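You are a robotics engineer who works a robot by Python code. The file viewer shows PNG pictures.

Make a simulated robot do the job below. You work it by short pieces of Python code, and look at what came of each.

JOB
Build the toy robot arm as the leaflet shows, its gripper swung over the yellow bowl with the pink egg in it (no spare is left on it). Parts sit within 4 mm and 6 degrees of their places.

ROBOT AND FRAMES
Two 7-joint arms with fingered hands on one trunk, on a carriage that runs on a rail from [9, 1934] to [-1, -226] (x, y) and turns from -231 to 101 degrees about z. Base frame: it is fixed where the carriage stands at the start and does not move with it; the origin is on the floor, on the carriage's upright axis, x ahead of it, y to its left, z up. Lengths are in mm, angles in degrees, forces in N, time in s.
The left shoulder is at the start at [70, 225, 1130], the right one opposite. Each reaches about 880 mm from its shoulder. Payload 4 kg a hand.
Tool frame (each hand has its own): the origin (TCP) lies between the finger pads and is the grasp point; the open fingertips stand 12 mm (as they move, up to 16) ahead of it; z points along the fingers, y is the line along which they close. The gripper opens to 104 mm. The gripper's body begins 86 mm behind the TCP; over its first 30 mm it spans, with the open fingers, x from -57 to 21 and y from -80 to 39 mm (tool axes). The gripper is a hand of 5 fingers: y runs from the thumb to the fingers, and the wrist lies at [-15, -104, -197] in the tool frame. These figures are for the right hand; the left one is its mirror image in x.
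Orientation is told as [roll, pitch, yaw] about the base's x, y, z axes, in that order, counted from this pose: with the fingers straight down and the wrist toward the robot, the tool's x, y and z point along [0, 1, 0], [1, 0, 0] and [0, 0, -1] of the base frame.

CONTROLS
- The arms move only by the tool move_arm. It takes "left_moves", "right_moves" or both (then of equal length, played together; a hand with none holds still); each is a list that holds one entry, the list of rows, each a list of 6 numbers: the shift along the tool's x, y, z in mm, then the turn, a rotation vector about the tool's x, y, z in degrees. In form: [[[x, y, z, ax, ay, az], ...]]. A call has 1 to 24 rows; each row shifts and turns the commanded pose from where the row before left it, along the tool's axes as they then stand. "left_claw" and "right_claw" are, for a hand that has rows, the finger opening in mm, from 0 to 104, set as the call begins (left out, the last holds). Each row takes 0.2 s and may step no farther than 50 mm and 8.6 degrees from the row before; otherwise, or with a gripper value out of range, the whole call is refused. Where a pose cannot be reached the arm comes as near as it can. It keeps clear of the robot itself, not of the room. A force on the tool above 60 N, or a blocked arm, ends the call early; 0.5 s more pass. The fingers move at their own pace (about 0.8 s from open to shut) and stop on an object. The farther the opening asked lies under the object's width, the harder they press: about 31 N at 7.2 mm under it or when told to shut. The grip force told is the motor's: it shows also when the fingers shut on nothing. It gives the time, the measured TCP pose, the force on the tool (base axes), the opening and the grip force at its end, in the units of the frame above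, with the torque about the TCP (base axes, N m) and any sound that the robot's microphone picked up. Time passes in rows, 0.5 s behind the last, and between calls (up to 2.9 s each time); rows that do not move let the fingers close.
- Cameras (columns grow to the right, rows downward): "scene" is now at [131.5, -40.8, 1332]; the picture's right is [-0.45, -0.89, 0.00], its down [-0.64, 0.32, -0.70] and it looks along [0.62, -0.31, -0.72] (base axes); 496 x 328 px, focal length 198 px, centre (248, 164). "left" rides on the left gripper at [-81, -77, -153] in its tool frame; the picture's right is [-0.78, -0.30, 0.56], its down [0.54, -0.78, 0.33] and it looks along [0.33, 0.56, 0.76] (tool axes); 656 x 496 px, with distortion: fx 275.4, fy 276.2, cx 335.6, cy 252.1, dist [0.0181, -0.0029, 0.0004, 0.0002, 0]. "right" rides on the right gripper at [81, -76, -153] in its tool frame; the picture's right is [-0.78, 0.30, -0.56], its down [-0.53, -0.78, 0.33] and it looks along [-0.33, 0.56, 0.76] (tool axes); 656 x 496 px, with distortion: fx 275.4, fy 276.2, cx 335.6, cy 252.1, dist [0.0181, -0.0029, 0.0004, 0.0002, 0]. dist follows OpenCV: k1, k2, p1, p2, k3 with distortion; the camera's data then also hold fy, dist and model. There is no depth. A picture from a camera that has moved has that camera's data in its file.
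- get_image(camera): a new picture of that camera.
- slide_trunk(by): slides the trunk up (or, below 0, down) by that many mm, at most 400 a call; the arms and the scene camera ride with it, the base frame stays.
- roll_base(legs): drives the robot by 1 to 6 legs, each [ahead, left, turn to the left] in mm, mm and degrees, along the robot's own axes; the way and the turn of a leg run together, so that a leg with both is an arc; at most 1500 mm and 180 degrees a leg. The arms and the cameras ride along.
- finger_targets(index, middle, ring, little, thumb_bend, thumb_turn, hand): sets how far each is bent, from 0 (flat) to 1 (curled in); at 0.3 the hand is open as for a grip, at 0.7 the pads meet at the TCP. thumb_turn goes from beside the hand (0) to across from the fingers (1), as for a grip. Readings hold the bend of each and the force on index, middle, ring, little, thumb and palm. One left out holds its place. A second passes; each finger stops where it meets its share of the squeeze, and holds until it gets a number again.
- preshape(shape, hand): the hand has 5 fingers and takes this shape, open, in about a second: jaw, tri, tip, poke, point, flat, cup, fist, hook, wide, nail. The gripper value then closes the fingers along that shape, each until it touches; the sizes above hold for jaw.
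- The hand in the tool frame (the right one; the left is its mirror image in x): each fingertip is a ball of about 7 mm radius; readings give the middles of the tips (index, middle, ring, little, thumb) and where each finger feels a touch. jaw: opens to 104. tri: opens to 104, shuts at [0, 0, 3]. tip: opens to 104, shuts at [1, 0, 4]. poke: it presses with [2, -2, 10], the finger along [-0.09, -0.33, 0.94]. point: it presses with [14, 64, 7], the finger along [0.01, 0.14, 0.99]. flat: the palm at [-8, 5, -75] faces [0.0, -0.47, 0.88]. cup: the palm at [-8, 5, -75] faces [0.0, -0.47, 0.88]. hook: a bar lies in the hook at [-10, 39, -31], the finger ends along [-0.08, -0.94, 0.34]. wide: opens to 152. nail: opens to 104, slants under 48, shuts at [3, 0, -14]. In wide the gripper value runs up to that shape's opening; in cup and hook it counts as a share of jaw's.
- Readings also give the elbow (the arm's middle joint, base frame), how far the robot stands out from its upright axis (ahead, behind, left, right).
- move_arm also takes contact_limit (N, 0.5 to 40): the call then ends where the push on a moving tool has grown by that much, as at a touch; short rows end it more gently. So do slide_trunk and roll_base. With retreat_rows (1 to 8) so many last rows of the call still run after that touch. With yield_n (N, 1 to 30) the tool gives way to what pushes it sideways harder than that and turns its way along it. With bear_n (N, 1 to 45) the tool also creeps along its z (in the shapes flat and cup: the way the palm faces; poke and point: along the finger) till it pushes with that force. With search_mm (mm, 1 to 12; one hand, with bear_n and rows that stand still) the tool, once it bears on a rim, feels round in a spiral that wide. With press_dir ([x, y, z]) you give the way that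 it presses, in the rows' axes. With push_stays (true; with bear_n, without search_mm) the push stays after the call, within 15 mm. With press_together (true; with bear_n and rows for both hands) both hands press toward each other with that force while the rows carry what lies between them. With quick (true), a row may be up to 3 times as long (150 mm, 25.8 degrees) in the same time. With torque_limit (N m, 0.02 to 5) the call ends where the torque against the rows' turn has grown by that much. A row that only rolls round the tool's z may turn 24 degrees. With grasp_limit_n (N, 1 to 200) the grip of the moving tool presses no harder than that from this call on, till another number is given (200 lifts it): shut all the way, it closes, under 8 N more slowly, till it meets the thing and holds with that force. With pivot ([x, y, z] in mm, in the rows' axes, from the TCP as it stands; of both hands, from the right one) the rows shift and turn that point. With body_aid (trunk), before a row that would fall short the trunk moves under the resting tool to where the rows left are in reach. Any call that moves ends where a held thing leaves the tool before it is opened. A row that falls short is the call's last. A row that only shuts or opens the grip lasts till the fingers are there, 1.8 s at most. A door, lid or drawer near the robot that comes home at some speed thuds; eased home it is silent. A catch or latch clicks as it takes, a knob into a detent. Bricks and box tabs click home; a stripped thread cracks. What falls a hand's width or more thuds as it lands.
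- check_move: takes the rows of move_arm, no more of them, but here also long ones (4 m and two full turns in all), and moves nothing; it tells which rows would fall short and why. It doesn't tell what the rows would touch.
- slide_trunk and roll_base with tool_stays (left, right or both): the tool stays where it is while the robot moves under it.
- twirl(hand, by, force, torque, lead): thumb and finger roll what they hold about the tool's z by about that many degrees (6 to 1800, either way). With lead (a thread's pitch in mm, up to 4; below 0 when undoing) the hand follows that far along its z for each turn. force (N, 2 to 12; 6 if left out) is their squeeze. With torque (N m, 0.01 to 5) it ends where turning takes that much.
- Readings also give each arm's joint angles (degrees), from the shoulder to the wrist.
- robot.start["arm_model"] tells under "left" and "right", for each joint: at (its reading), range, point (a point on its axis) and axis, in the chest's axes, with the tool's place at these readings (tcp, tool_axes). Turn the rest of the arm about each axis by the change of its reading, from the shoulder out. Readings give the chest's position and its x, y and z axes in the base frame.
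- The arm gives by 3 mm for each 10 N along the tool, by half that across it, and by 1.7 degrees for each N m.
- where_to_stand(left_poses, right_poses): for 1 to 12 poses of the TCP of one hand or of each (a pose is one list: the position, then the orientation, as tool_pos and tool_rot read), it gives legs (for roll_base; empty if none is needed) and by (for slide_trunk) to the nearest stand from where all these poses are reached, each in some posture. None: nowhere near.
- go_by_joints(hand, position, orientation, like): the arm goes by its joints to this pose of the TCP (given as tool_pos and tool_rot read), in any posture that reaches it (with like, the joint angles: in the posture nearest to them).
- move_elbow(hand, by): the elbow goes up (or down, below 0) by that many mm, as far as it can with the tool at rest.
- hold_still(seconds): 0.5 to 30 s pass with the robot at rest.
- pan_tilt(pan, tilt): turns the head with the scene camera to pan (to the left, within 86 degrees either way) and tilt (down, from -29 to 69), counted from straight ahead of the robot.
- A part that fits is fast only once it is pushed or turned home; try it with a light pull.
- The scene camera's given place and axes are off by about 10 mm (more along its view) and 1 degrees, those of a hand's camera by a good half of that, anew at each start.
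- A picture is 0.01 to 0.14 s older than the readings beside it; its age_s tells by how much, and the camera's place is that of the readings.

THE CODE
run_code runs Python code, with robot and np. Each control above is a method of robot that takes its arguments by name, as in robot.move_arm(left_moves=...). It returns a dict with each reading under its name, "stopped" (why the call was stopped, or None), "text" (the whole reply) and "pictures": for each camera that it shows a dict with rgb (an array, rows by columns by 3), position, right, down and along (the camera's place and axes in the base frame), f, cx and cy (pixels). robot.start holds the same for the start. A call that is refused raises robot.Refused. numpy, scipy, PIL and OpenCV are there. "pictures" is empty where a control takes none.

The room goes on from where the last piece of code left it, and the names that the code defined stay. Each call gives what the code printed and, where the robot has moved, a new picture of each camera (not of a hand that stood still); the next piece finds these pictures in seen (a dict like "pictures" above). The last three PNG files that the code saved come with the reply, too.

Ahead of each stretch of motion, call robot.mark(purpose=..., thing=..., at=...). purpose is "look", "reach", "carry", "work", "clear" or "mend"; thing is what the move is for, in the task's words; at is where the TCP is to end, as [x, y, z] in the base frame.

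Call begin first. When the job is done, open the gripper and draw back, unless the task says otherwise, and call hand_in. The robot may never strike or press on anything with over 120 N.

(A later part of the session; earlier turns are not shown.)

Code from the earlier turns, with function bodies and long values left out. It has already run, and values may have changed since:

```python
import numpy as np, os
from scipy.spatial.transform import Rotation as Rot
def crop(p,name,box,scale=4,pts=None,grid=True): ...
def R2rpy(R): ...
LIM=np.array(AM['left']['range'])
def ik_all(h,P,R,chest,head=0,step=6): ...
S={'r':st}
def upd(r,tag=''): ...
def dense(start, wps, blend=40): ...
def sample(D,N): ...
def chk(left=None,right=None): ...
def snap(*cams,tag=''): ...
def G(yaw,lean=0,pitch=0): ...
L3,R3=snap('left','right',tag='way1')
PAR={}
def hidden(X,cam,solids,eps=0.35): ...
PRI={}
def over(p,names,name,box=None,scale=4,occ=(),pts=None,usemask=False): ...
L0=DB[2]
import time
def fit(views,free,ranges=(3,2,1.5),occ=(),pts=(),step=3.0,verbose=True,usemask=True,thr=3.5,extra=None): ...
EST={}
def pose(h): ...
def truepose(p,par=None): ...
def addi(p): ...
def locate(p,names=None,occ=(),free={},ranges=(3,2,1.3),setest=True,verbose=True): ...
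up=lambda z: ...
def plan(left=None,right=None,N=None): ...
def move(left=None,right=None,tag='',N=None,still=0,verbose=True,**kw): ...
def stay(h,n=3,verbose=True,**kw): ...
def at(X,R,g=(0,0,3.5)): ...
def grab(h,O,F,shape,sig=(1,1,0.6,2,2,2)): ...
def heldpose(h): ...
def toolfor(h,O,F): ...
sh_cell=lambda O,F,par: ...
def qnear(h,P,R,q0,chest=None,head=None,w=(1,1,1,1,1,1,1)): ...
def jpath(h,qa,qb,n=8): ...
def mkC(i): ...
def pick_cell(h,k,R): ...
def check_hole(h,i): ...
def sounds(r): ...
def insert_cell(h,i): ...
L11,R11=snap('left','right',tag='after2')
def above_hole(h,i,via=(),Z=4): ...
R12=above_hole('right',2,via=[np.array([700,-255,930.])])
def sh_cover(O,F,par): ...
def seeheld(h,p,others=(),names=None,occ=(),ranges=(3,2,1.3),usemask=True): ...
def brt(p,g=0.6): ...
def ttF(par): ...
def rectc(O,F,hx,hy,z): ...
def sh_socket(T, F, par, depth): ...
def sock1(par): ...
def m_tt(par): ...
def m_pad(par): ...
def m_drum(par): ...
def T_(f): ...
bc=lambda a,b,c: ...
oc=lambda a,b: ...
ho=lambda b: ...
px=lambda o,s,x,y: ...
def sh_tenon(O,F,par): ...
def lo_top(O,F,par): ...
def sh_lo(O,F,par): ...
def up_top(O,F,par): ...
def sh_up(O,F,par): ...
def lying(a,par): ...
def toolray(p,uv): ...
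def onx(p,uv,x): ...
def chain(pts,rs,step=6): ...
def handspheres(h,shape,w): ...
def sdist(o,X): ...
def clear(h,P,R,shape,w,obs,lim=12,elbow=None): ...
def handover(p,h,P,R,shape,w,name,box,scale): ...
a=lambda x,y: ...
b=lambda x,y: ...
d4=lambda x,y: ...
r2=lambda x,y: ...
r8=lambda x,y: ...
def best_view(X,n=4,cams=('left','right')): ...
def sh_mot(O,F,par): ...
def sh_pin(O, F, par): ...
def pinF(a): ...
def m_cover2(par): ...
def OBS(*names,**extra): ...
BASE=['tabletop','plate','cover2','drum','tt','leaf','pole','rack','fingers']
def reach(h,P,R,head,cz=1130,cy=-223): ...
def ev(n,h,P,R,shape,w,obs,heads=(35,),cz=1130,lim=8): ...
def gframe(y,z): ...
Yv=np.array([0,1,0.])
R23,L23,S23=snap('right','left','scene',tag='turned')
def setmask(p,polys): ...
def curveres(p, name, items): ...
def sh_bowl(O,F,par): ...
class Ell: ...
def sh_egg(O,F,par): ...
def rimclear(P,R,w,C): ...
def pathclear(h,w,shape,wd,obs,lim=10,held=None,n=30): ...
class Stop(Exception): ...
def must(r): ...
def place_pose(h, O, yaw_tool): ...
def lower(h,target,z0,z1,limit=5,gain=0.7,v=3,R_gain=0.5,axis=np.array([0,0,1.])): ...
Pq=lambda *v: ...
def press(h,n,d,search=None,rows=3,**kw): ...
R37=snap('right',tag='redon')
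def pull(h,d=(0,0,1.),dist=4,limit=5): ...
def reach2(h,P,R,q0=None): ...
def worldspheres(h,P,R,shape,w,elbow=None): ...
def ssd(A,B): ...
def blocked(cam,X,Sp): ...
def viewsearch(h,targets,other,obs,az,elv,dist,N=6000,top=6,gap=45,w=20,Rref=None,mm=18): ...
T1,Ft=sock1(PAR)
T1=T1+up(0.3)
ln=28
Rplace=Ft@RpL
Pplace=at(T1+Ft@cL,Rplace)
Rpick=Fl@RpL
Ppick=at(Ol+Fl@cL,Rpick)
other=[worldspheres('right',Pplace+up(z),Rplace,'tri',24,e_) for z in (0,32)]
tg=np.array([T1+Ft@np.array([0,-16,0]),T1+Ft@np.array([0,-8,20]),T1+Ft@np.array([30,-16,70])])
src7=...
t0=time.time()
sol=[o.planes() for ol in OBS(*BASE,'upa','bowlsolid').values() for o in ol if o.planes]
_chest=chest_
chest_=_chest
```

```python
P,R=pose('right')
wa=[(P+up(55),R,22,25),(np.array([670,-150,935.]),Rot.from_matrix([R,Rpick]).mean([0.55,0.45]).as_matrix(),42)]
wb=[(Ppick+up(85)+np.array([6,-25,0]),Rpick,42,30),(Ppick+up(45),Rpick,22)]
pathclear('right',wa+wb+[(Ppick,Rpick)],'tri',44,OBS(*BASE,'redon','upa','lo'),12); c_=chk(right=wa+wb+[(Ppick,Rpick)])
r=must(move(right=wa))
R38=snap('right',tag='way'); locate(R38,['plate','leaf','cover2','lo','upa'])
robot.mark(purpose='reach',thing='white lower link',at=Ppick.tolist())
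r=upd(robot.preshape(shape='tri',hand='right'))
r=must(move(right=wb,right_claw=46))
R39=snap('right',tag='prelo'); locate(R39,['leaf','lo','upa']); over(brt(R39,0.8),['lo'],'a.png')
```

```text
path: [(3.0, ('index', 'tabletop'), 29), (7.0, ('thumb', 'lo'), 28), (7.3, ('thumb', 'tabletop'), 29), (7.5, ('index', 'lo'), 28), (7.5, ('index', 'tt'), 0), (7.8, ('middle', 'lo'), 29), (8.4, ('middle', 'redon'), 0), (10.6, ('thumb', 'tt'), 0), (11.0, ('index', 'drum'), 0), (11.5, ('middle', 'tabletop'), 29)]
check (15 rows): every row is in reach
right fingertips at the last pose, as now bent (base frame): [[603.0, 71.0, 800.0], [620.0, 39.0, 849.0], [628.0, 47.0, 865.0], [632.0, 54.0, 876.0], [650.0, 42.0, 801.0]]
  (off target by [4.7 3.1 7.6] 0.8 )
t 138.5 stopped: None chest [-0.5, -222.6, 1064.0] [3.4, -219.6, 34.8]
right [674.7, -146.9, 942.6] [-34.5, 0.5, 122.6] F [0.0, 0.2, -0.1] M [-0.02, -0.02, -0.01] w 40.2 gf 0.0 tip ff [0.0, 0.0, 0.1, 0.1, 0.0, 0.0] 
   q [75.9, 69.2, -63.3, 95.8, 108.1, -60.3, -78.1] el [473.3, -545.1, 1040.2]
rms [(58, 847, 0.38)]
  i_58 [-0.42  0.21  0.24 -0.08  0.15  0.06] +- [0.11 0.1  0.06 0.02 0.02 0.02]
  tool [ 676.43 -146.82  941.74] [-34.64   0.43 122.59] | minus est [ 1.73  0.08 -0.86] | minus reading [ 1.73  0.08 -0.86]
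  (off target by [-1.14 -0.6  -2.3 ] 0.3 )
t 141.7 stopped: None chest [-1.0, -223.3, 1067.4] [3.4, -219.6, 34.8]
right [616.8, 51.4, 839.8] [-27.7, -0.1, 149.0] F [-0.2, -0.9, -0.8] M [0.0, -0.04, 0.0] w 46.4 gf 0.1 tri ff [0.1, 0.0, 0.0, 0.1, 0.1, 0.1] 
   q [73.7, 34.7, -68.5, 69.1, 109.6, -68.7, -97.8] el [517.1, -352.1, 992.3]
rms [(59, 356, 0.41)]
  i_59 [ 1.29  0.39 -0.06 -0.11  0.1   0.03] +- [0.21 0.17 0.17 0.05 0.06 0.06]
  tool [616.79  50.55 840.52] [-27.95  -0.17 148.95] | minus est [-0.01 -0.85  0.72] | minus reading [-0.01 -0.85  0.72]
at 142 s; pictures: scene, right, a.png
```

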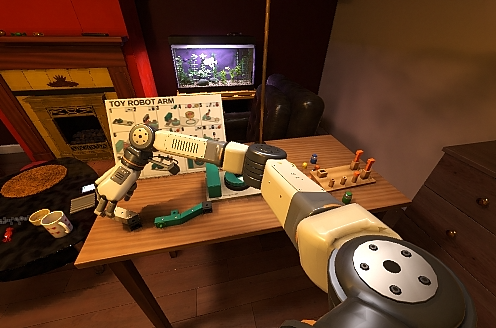

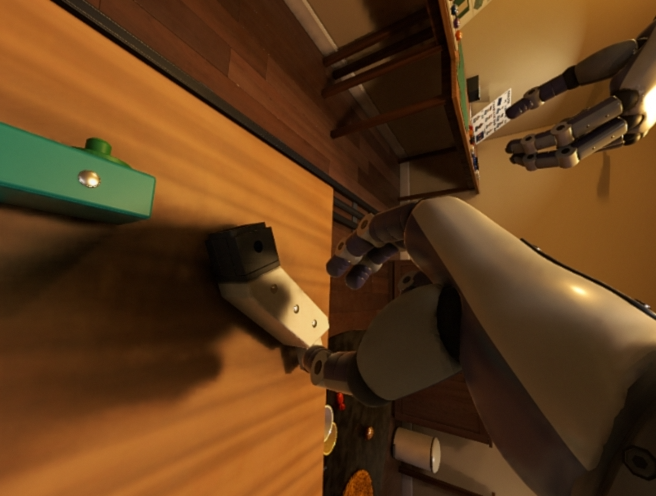

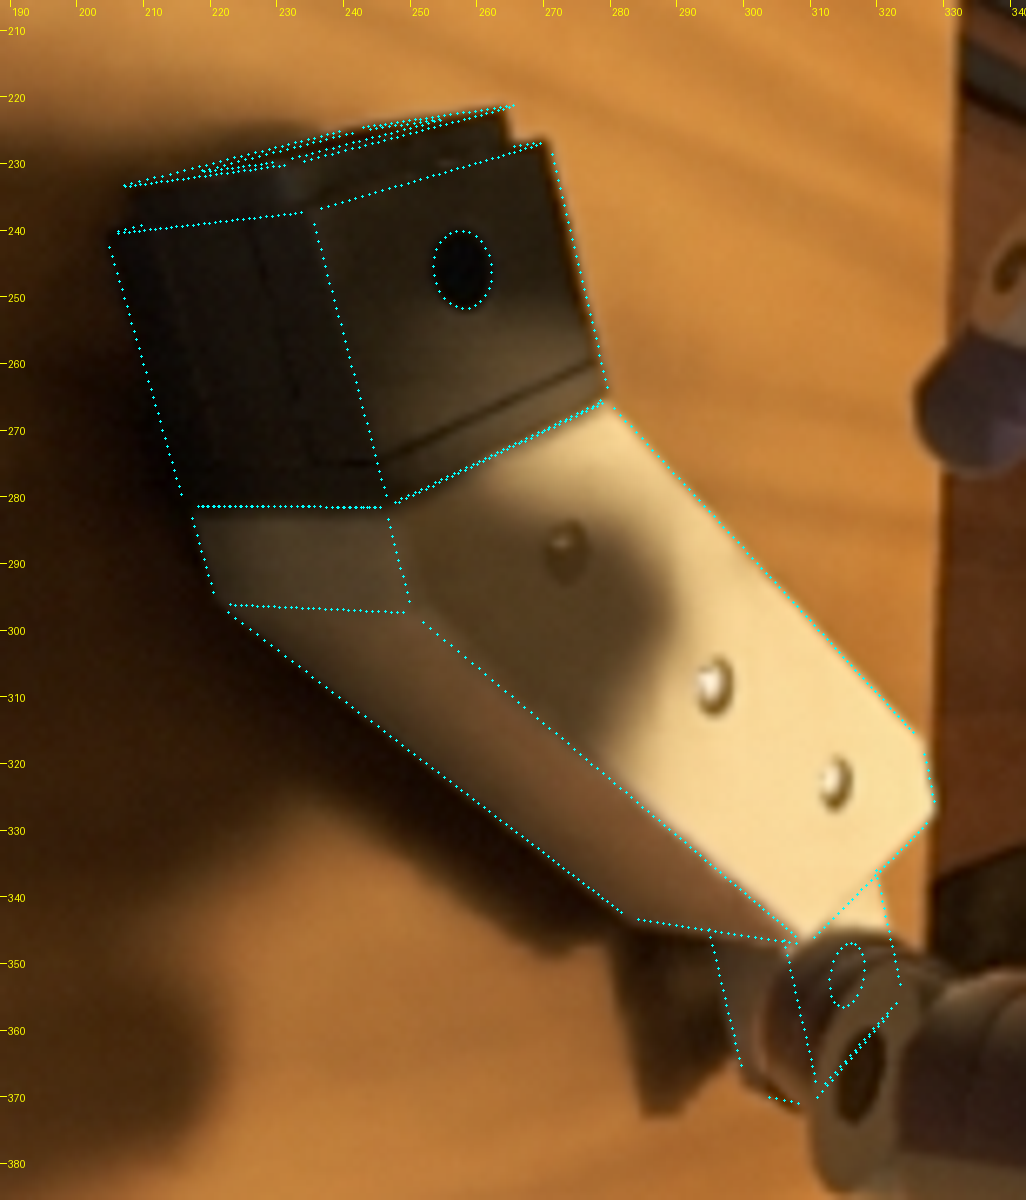

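```python
LVs=[L0,L3,R11,R12,L23,R37,R38,R39]
fr=dict(lo_p=[0,1,2],lo=[0,1,2,3]); fr[addi(R39)]=None
fit([(brt(p,0.7),['lo']+(['upa'] if p is R39 else [])) for p in LVs],fr,ranges=(1.5,1.2),step=2)
EST['right']=truepose(R39); Ol,Fl=lying(PAR['lo_p'],PAR)
a_=np.arctan2(PAR['lo'][0],PAR['lo'][1]-PAR['lo'][2]); bb=np.array([np.sin(a_),0,np.cos(a_)]); nn=np.array([np.cos(a_),0,-np.sin(a_)])
RpL=gframe(-nn,-Yv*np.cos(np.radians(ln))-bb*np.sin(np.radians(ln))); cL=np.array([PAR['lo'][0]/2,2,PAR['lo'][1]/2])-bb*1.5
Rpick=Fl@RpL; Ppick=at(Ol+Fl@cL,Rpick,(0,-0.5,3.5))
must(move(right=[(Ppick+up(20),Rpick,15),(Ppick,Rpick,10)],contact_limit=5,verbose=False))
r=stay('right',1,right_claw=0,grasp_limit_n=22)
R40=snap('right',tag='griplo'); locate(R40,['upa','leaf'],occ=['lo'])
grab('right',Ol,Fl,sh_lo,sig=(1.5,1.5,1.5,2,2,2)); fit([(brt(R40,0.7),['held_right'])],{'held_right':None},ranges=(3,2,1.3),step=2)
over(brt(R40,0.7),['held_right'],'a.png',(230,190,420,400),5.5); print(r.get('right_touch'))
```

```text
rms [(2, 128, 0.34), (8, 202, 0.34), (22, 162, 0.27), (23, 191, 0.3), (40, 221, 0.35), (57, 190, 0.34), (58, 217, 0.33), (59, 469, 0.36)]
  lo_p [640.94  84.53 -65.74  13.7 ] +- [0.09 0.12 0.14]
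  lo [40.4  68.46  9.78 26.43 13.18] +- [0.23 0.15 0.1  0.06]
  i_59 [ 1.15  0.46 -0.06 -0.06  0.12 -0.  ] +- [0.21 0.16 0.15 0.04 0.06 0.06]
t 145.6 stopped: None chest [-1.0, -223.2, 1067.4] [3.4, -219.5, 34.8]
right [617.1, 51.6, 795.8] [-27.7, -0.2, 149.0] F [0.9, -0.4, 0.4] M [-0.02, 0.03, -0.01] w 25.2 gf 15.1 tri ff [9.5, 8.9, 0.0, 0.0, 18.2, 0.1] 
   q [69.5, 33.7, -68.2, 67.0, 108.5, -66.4, -101.5] el [512.4, -351.6, 971.0]
   tips [[8.3, 20.8, 4.2], [-8.3, 19.4, 2.5], [1.7, -18.9, 3.4]]
rms [(60, 124, 0.46)]
  i_60 [ 0.75  0.69 -0.36  0.07  0.07 -0.01] +- [0.15 0.13 0.23 0.07 0.08 0.07]
  tool [617.54  50.25 796.39] [-27.88  -0.22 149.13] | minus est [ 0.23 -1.82 -0.87] | minus reading [ 0.44 -1.35  0.59]
rms [(60, 266, 0.37)]
  held_right [ 0.45  0.16 -2.3  -0.05 -0.41 -0.42] +- [0.09 0.22 0.34 0.22 0.23 0.19]
[[8.1, 16.1, 3.7], [-7.8, 15.6, 2.6], None, None, [-0.4, -13.9, 3.7]]
at 146 s; pictures: scene, right, a.png
```

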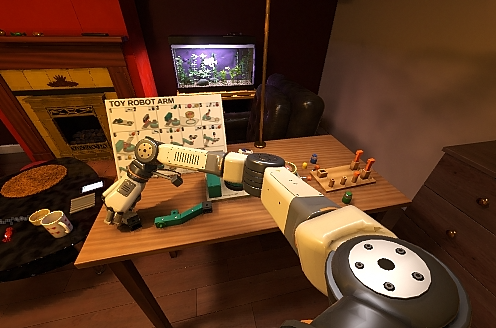

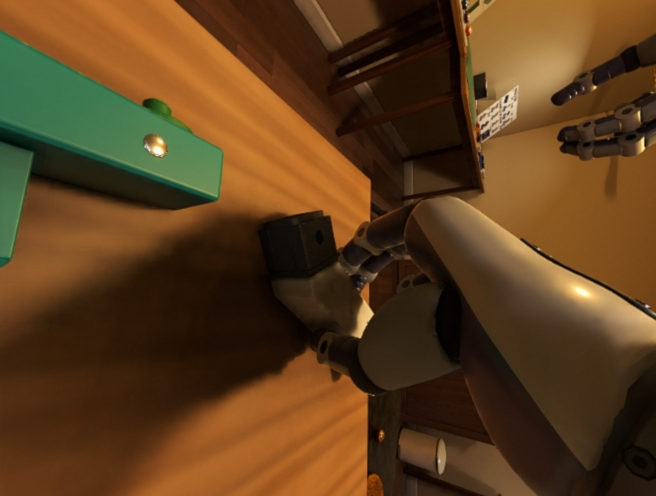

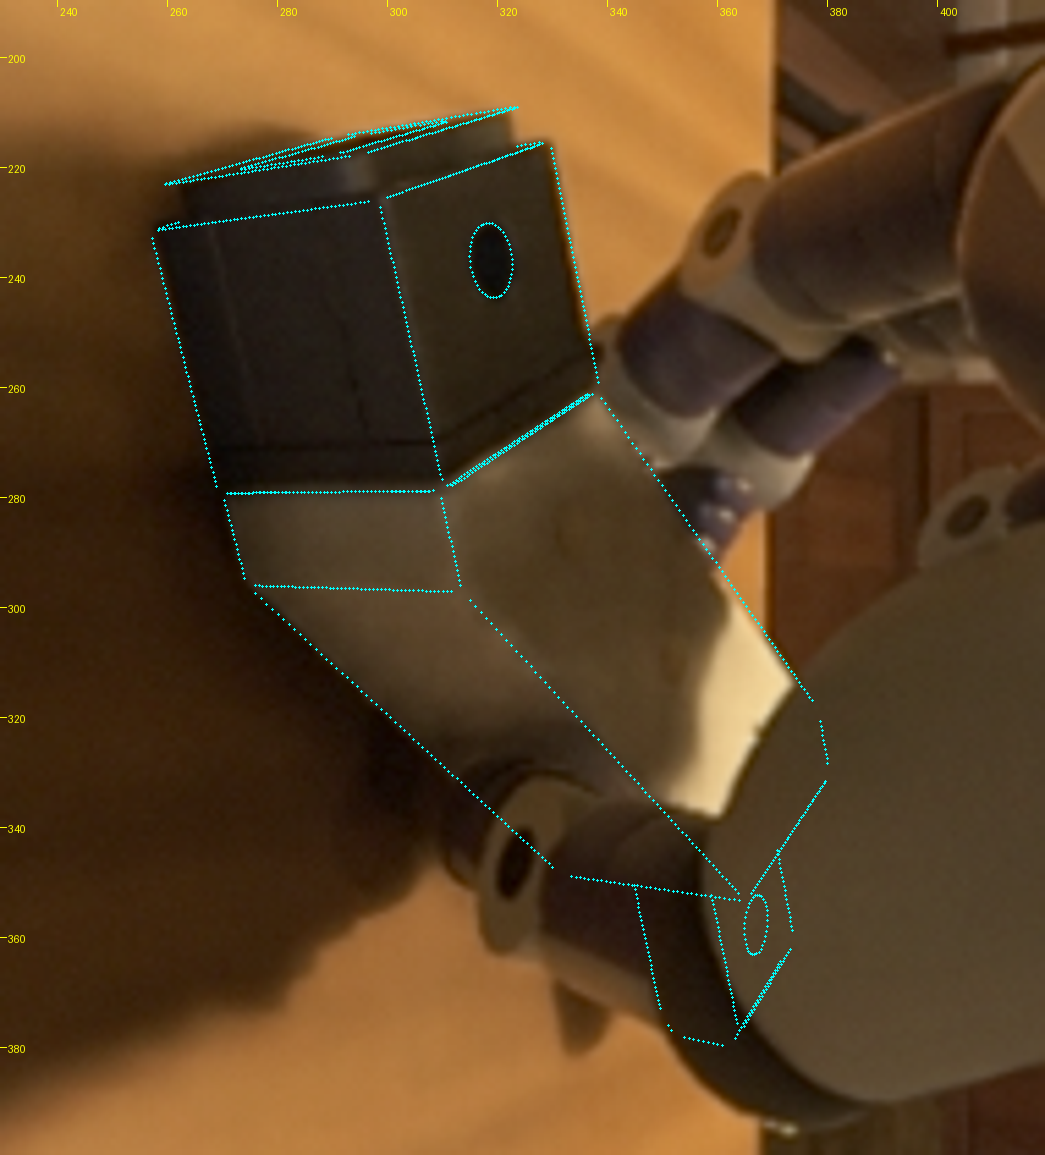

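```python
import inspect
s=snap('scene'); crop(s,'a.png',(0,0,496,328),2.4)
r_=snap('right'); over(r_,['held_right','upa'],'b.png',(0,0,656,496),1.8)
print(heldpose('right')); print(T1,Ft)
P0,R0_=pose('right'); print(P0,R2rpy(R0_))
Pt,Rt=toolfor('right',T1+up(32),Ft); print(Pt,R2rpy(Rt),Rt)
print(np.degrees(Rot.from_matrix(Rt@R0_.T).as_rotvec()))
print(S['r']['right_joint angles'])
print(LIM)
```

```text
(array([639.82,  83.49, 795.13]), array([[ 0.42, -0.01, -0.91],
       [-0.91, -0.  , -0.42],
       [-0.  ,  1.  , -0.01]]))
[ 698.75 -319.6   869.21] [[-0.97  0.25  0.  ]
 [-0.25 -0.97 -0.  ]
 [-0.    0.    1.  ]]
[617.54  50.25 796.39] [-27.88  -0.22 149.13]
[ 678.9  -326.4   935.31] [ 62.79 -34.47  14.2 ] [[-0.6   0.8   0.03]
 [ 0.32  0.2   0.93]
 [ 0.73  0.57 -0.38]]
[ 42.9   90.77 -76.28]
[69.5, 33.7, -68.2, 67.0, 108.5, -66.4, -101.5]
[[ -66.  170.]
 [ -23.  147.]
 [-147.  147.]
 [   2.  144.]
 [-164.  164.]
 [-115.  115.]
 [-172.  172.]]
at 146 s; pictures: a.png, b.png
```

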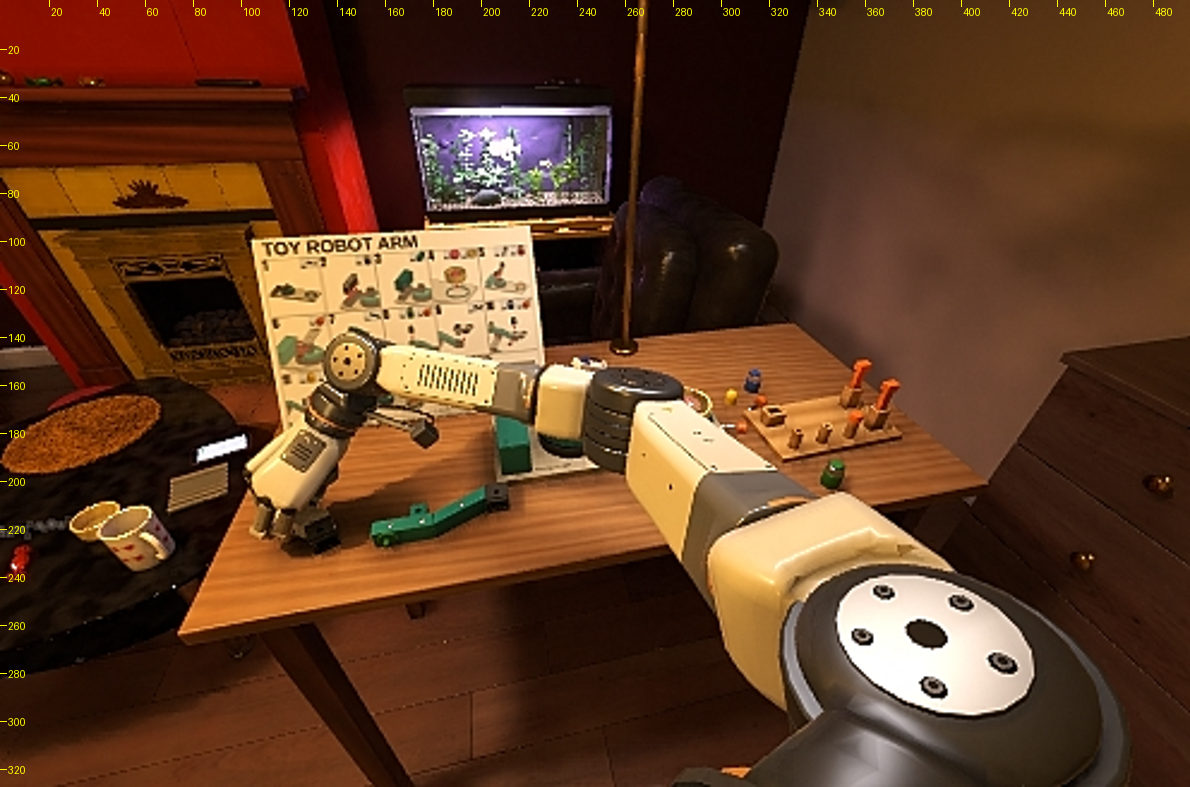

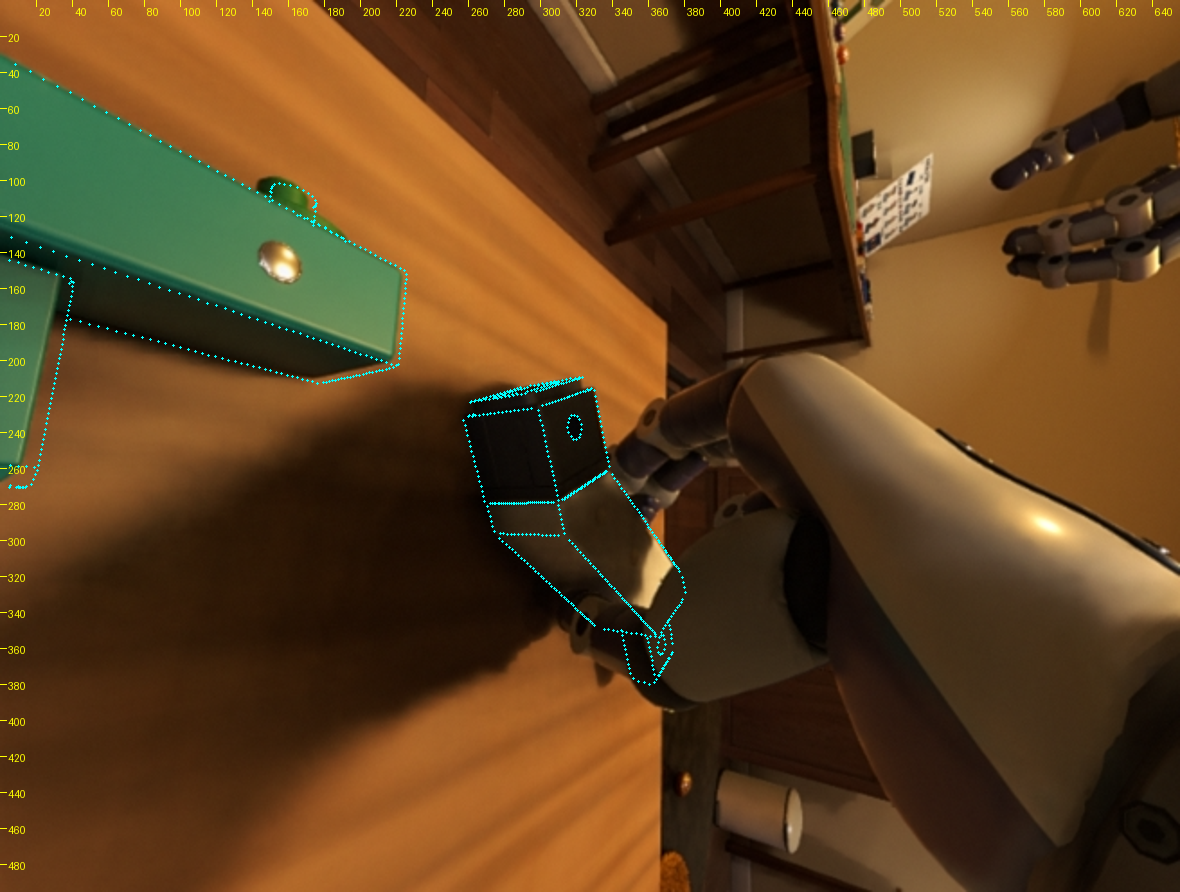

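```python
from scipy.spatial.transform import Slerp
def rmid(Ra,Rb,f): return Slerp([0,1],Rot.from_matrix([Ra,Rb]))(f).as_matrix()
P0,R0_=pose('right')
Pt,Rt=toolfor('right',T1+up(38),Ft)
w=[(P0+up(50),R0_,15),(np.array([615,-60,950.]),rmid(R0_,Rt,0.35),35),(np.array([650,-250,985.]),rmid(R0_,Rt,0.85),35),(Pt+up(15),Rt,25),(Pt,Rt,10)]
obs=OBS(*BASE,'upa','bowlsolid','redon','green','blue','knob','pinA','pinB','wristp')
pathclear('right',w,'tri',24,obs,15,held=True)
r=chk(right=w)
ev('ins','right',*toolfor('right',T1,Ft),'tri',24,obs,cz=1065,lim=20)
ev('ins','right',*toolfor('right',T1,Ft),'tri',24,obs,cz=1130,lim=20)
print(r.keys())
D=dense(pose('right'),w); Ps,Rs=sample(D,12); q=np.array(S['r']['right_joint angles'])
for p_,r_ in zip(Ps,Rs):
    qs,el,L=ik_all('right',p_,r_,np.array([0,-223,1065.]),35)
    if len(qs)==0: print('none');continue
    i=np.argmin(np.abs(qs-q).sum(1)); q=qs[i]; print(np.round(p_),np.round(q),np.round(el[i]),round(L))
```

```text
path: [(8.6, ('held', 'tabletop'), 0), (9.7, ('index', 'tabletop'), 0), (12.3, ('held', 'tt'), 29), (13.8, ('thumb', 'tabletop'), 0)]
check (25 rows): every row is in reach
right fingertips at the last pose, as now bent (base frame): [[689.0, -318.0, 955.0], [699.0, -324.0, 944.0], [685.0, -393.0, 940.0], [691.0, -402.0, 933.0], [662.0, -329.0, 928.0]]
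ins:  [h35 m47 L471 [-6, 36, 41, 96, 111, -57, -17]] []
ins:  [h35 m51 L497 [-5, 31, 40, 90, 112, -60, -27]] []
dict_keys(['stopped', 'text', 'every row is in reach', 'right fingertips at the last pose, as now bent (base frame)', 'pictures'])
[618.  50. 816.] [  72.   35.  -70.   68.  110.  -67. -100.] [ 517. -354.  983.] 569
[617.  43. 846.] [ 75.  37. -70.  71. 112. -69. -98.] [ 520. -362.  998.] 562
[617.  13. 881.] [ 76.  45. -71.  76. 123. -63. -91.] [ 520. -410. 1010.] 545
[616. -25. 917.] [ 76.  54. -72.  83. 134. -57. -85.] [ 510. -465. 1020.] 522
[617. -66. 947.] [ 75.  64. -72.  89. 145. -51. -80.] [ 490. -517. 1028.] 501
[ 624. -110.  959.] [ 70.  73. -69.  93. 157. -45. -79.] [ 463. -563. 1030.] 484
[ 633. -156.  968.] [ 38.  78. -37.  97. 161. -42. -72.] [ 428. -601. 1009.] 469
[ 641. -202.  976.] [ -3.  77.   5. 100. 162. -38. -63.] [ 389. -630.  989.] 455
[ 651. -248.  980.] [-26.  72.  30. 103. 160. -34. -51.] [ 350. -650.  969.] 443
[ 667. -296.  968.] [-35.  66.  38. 101. 158. -33. -43.] [ 320. -660.  953.] 449
[ 678. -325.  952.] [-34.  62.  40. 100. 154. -33. -36.] [ 303. -659.  933.] 457
[ 679. -326.  941.] [-34.  62.  38.  99. 155. -34. -39.] [ 302. -658.  932.] 460
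at 146 s; pictures: scene
```

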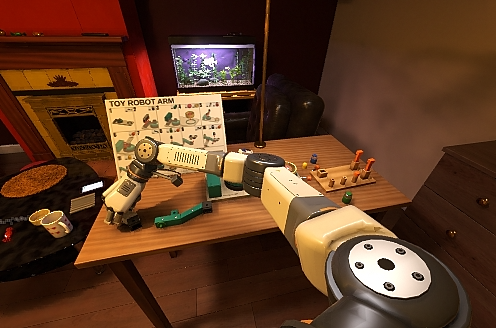

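```python
w=[(P0+up(50),R0_,18),(np.array([615,-60,950.]),rmid(R0_,Rt,0.35),38),(np.array([650,-250,985.]),rmid(R0_,Rt,0.85),38),(Pt+up(15),Rt,28),(Pt,Rt,12)]
print(len(plan(right=w)['right']))
robot.mark(purpose='carry',thing='white lower link',at=[float(x) for x in toolfor('right',T1,Ft)[0]])
r=must(move(right=w))
R41=snap('right',tag='overS1'); S41=snap('scene')
over(R41,['held_right','tt','redon'],'a.png',(0,0,656,496),1.8,occ=['held_right'])
crop(S41,'b.png',(180,110,340,230),6)
```

```text
24
  (off target by [-2.9  -1.5  -2.31] 0.4 )
t 150.8 stopped: None chest [-2.1, -221.6, 1061.3] [3.4, -219.5, 34.8]
right [676.0, -327.9, 939.0] [62.4, -34.3, 14.3] F [0.2, -0.6, -1.3] M [0.04, 0.01, -0.01] w 26.3 gf 15.1 tri ff [7.1, 7.0, 0.0, 0.0, 14.4, 0.0] 
   q [-24.3, 54.8, 38.0, 98.9, 137.0, -39.0, -25.5] el [297.5, -634.5, 885.3]
at 151 s; pictures: scene, right, a.png, b.png
```

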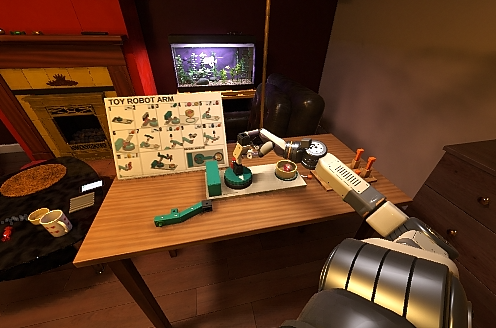

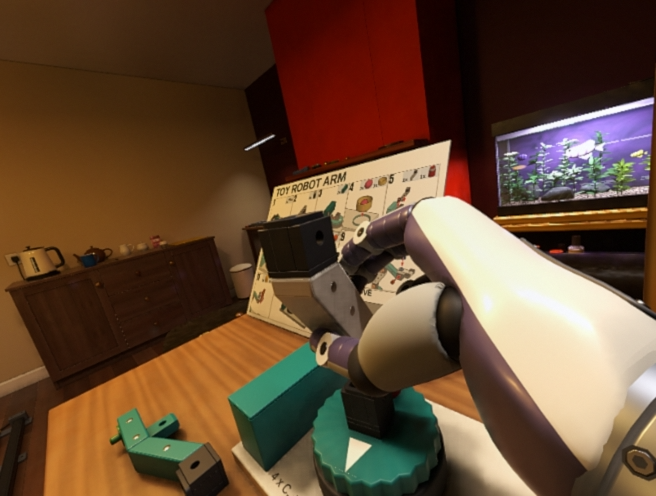

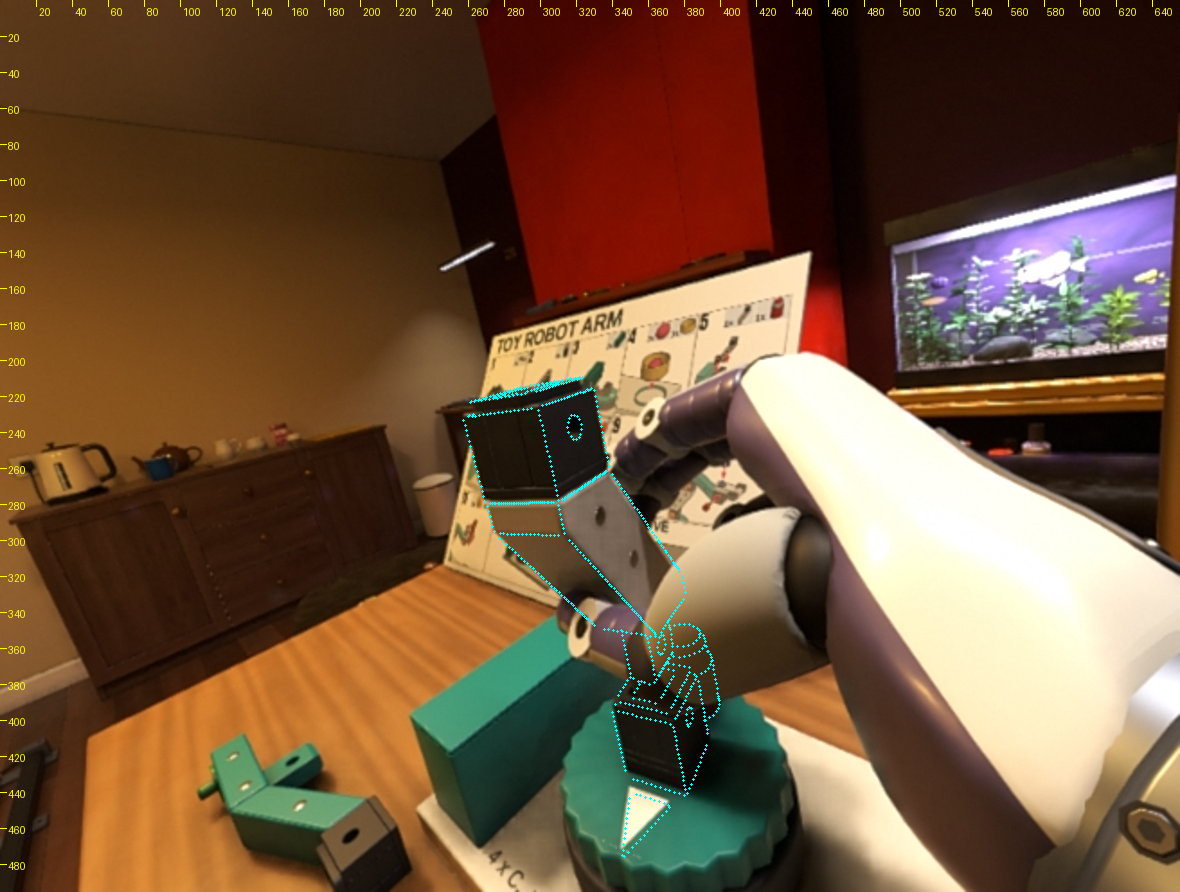

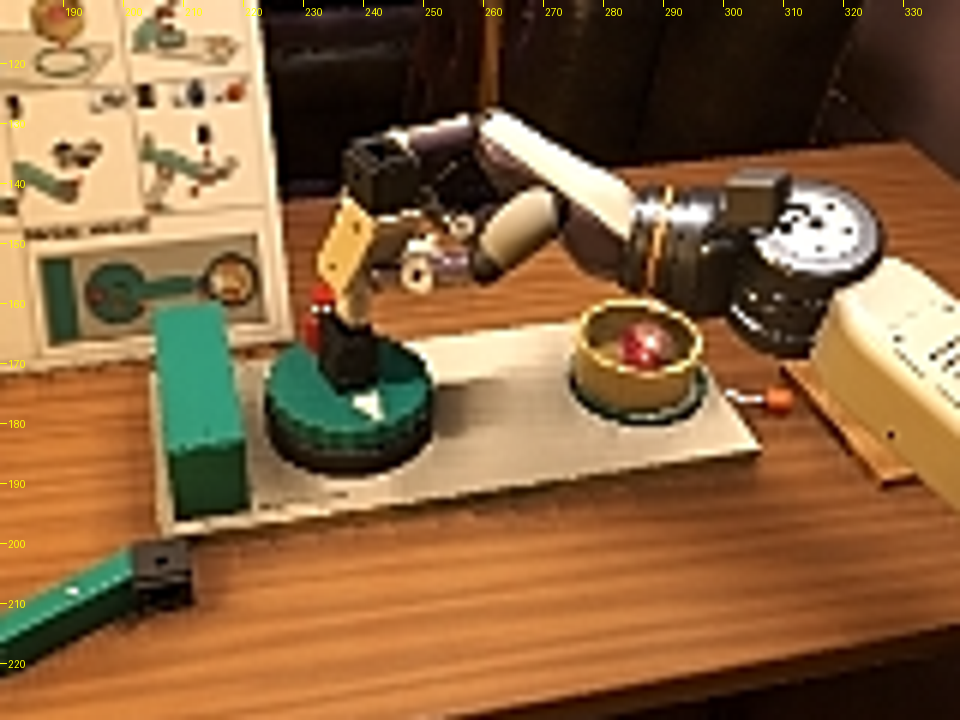

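```python
crop(R41,'a.png',(240,190,440,460),5)
crop(brt(R41,2.2),'b.png',(240,190,440,460),5)
R41b=R41
print(R41.keys())
over(S41,['held_right','tt','redon','cover2','plate','bowlon'],'c.png',(195,120,315,205),10,occ=['held_right'])
```

```text
dict_keys(['position', 'right', 'down', 'along', 'f', 'cx', 'cy', 'fy', 'dist', 'model', 'age_s', 'rgb', 'cam', 'tag', 'id', 'time', 'P', 'R', 'grip', 'shape', 'tips', 'mask'])
Traceback (most recent call last):
  File "code99", line 5, in <module>
    over(S41,['held_right','tt','redon','cover2','plate','bowlon'],'c.png',(195,120,315,205),10,occ=['held_right'])
    ~~~~^^^^^^^^^^^^^^^^^^^^^^^^^^^^^^^^^^^^^^^^^^^^^^^^^^^^^^^^^^^^^^^^^^^^^^^^^^^^^^^^^^^^^^^^^^^^^^^^^^^^^^^^^^^
KeyError: 'other'
at 151 s; pictures: a.png, b.png
```

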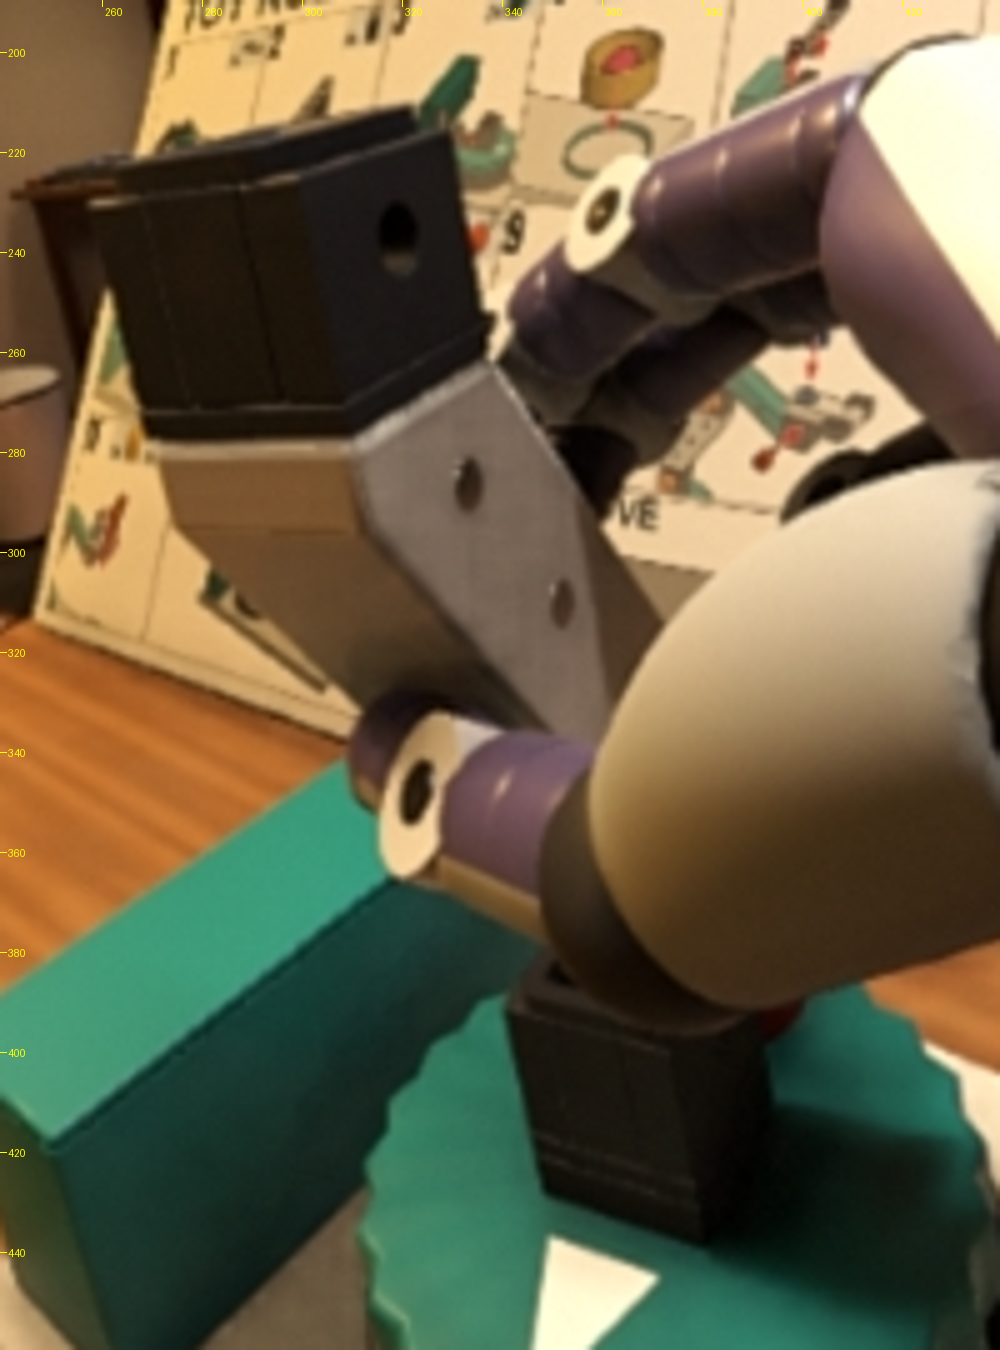

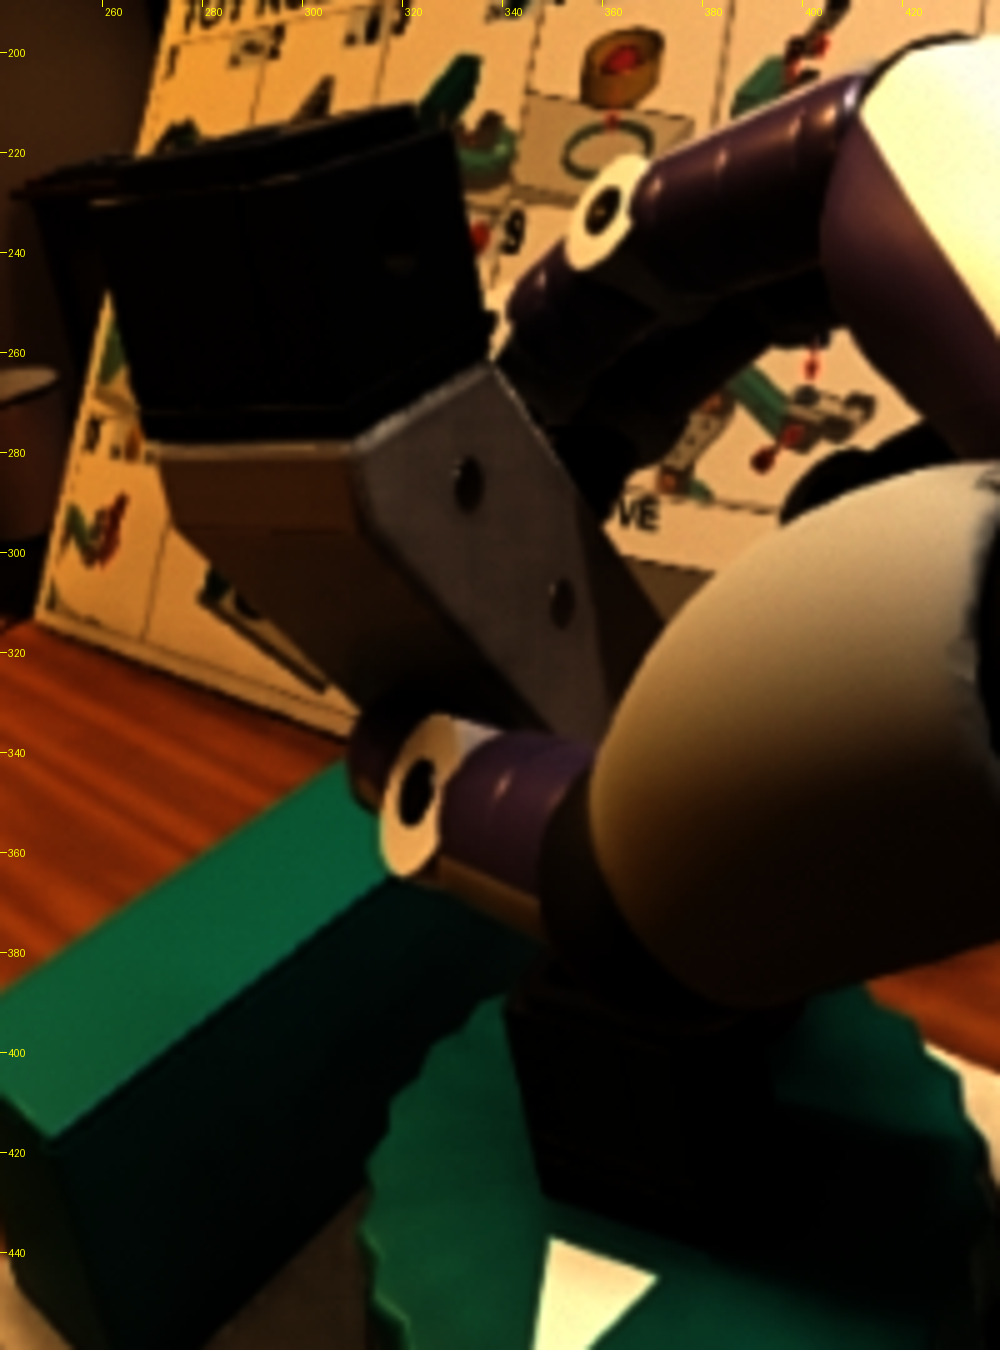

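```python
thumbR=[(306,335),(318,324),(335,326),(345,334),(360,333),(366,318),(385,295),(410,280),(440,275),(440,385),(400,392),(378,400),(358,394),(346,382),(318,368),(308,352)]
setmask(R41,[thumbR,[(338,262),(345,240),(400,200),(656,200),(656,496),(520,496),(470,400),(440,385),(440,275),(395,296),(362,296),(350,272)]])
locate(R41,['plate','leaf','cover2','drum','tt','upa'],occ=['held_right'])
print(PAR['held_right'],PRI['held_right'])
fit([(R41,['held_right'])],{'held_right':None},ranges=(3,2,1.3))
O,F=heldpose('right'); print('root-T1',O-T1, Ft.T@(O-T1), np.degrees(Rot.from_matrix(Ft.T@F).as_rotvec()))
over(brt(R41,0.6) if False else R41,['held_right','tt'],'a.png',(240,190,440,460),5,occ=['held_right'],usemask=True)
S41['other']={'right':pose('right')}
locate(S41,['plate','leaf','cover2','drum','tt','upa','bowlon'],occ=['held_right'])
over(S41,['held_right','tt','cover2','plate','bowlon'],'c.png',(215,125,275,195),16,occ=['held_right'])
crop(S41,'b.png',(215,125,275,195),16)
```

```text
rms [(63, 686, 0.37)]
  i_63 [-0.57  1.08 -0.3  -0.08  0.07 -0.04] +- [0.15 0.16 0.11 0.02 0.02 0.02]
  tool [ 677.35 -329.    937.68] [ 62.58 -34.29  14.28] | minus est [ 1.35 -1.1  -1.32] | minus reading [ 1.35 -1.1  -1.32]
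[ 0.45  0.16 -2.3  -0.05 -0.41 -0.42] (array([0., 0., 0., 0., 0., 0.]), array([1.5, 1.5, 1.5, 2. , 2. , 2. ]))
rms [(63, 290, 0.45)]
  held_right [-0.01  1.11  0.17  2.14  0.46 -0.66] +- [0.09 0.18 0.23 0.18 0.18 0.15]
root-T1 [-1.13 -0.04 33.25] [ 1.1  -0.25 33.25] [ 0.61 -0.99  2.15]
rms [(64, 383, 0.34)]
  i_64 [ 0.3  -0.44  0.64  0.06  0.1  -0.25] +- [0.41 0.42 0.4  0.04 0.03 0.04]
Traceback (most recent call last):
  File "code100", line 9, in <module>
    locate(S41,['plate','leaf','cover2','drum','tt','upa','bowlon'],occ=['held_right'])
    ~~~~~~^^^^^^^^^^^^^^^^^^^^^^^^^^^^^^^^^^^^^^^^^^^^^^^^^^^^^^^^^^^^^^^^^^^^^^^^^^^^^
KeyError: 'scene'
at 151 s; pictures: a.png
```

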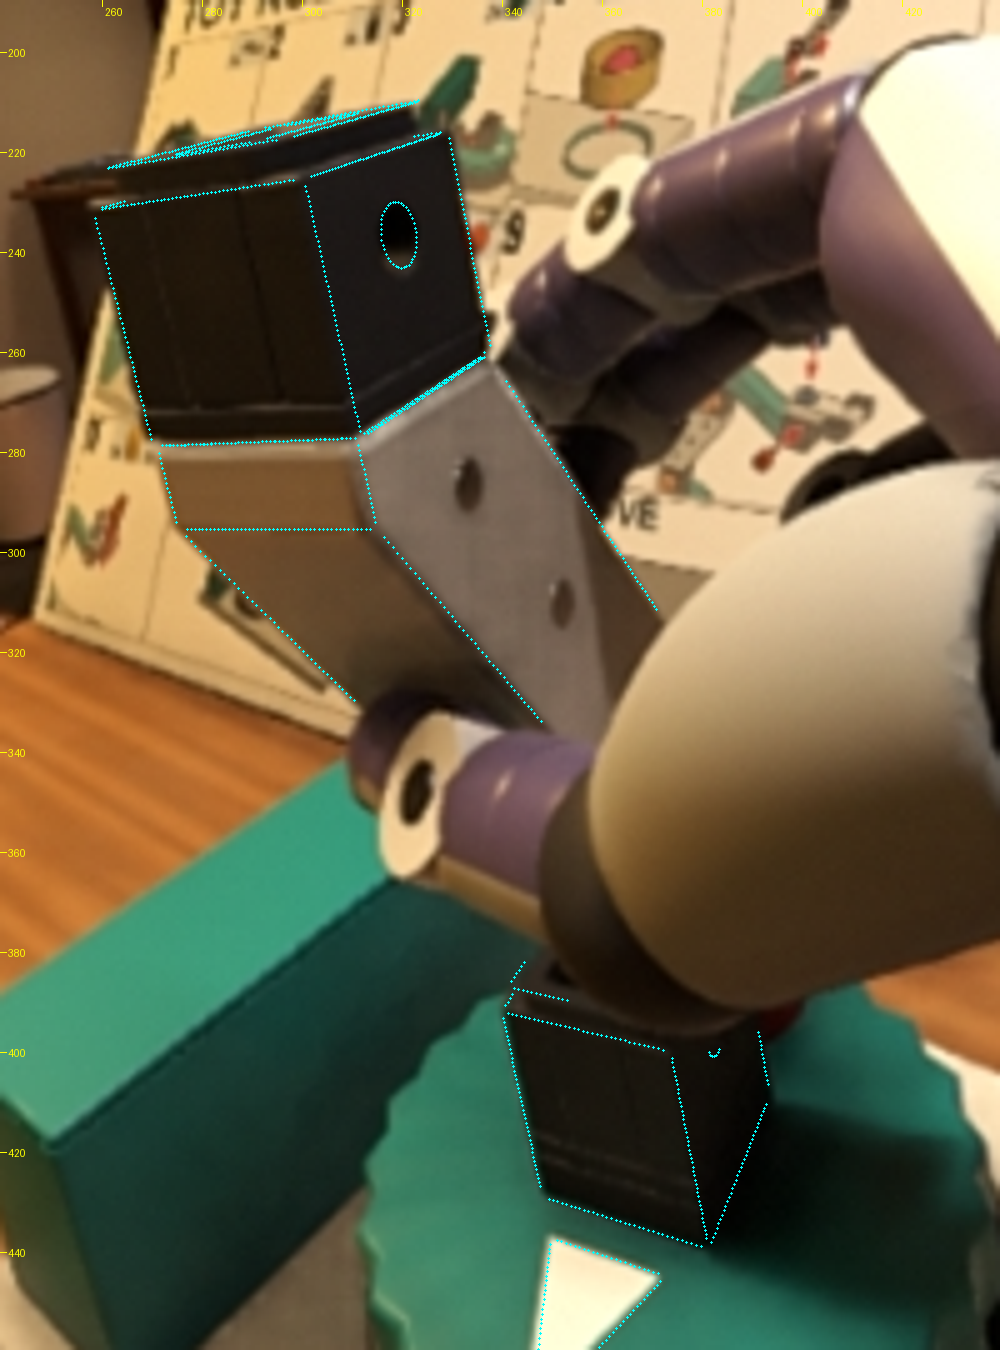

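```python
over(S41,['held_right','tt','cover2','plate','bowlon'],'c.png',(215,125,275,195),16,occ=['held_right'])
crop(S41,'b.png',(215,125,275,195),16)
O,F=heldpose('right'); print('tip',Ft.T@(O-F[:,2]*26-T1))
```

```text
tip [1.55 0.04 7.26]
at 151 s; pictures: c.png, b.png
```

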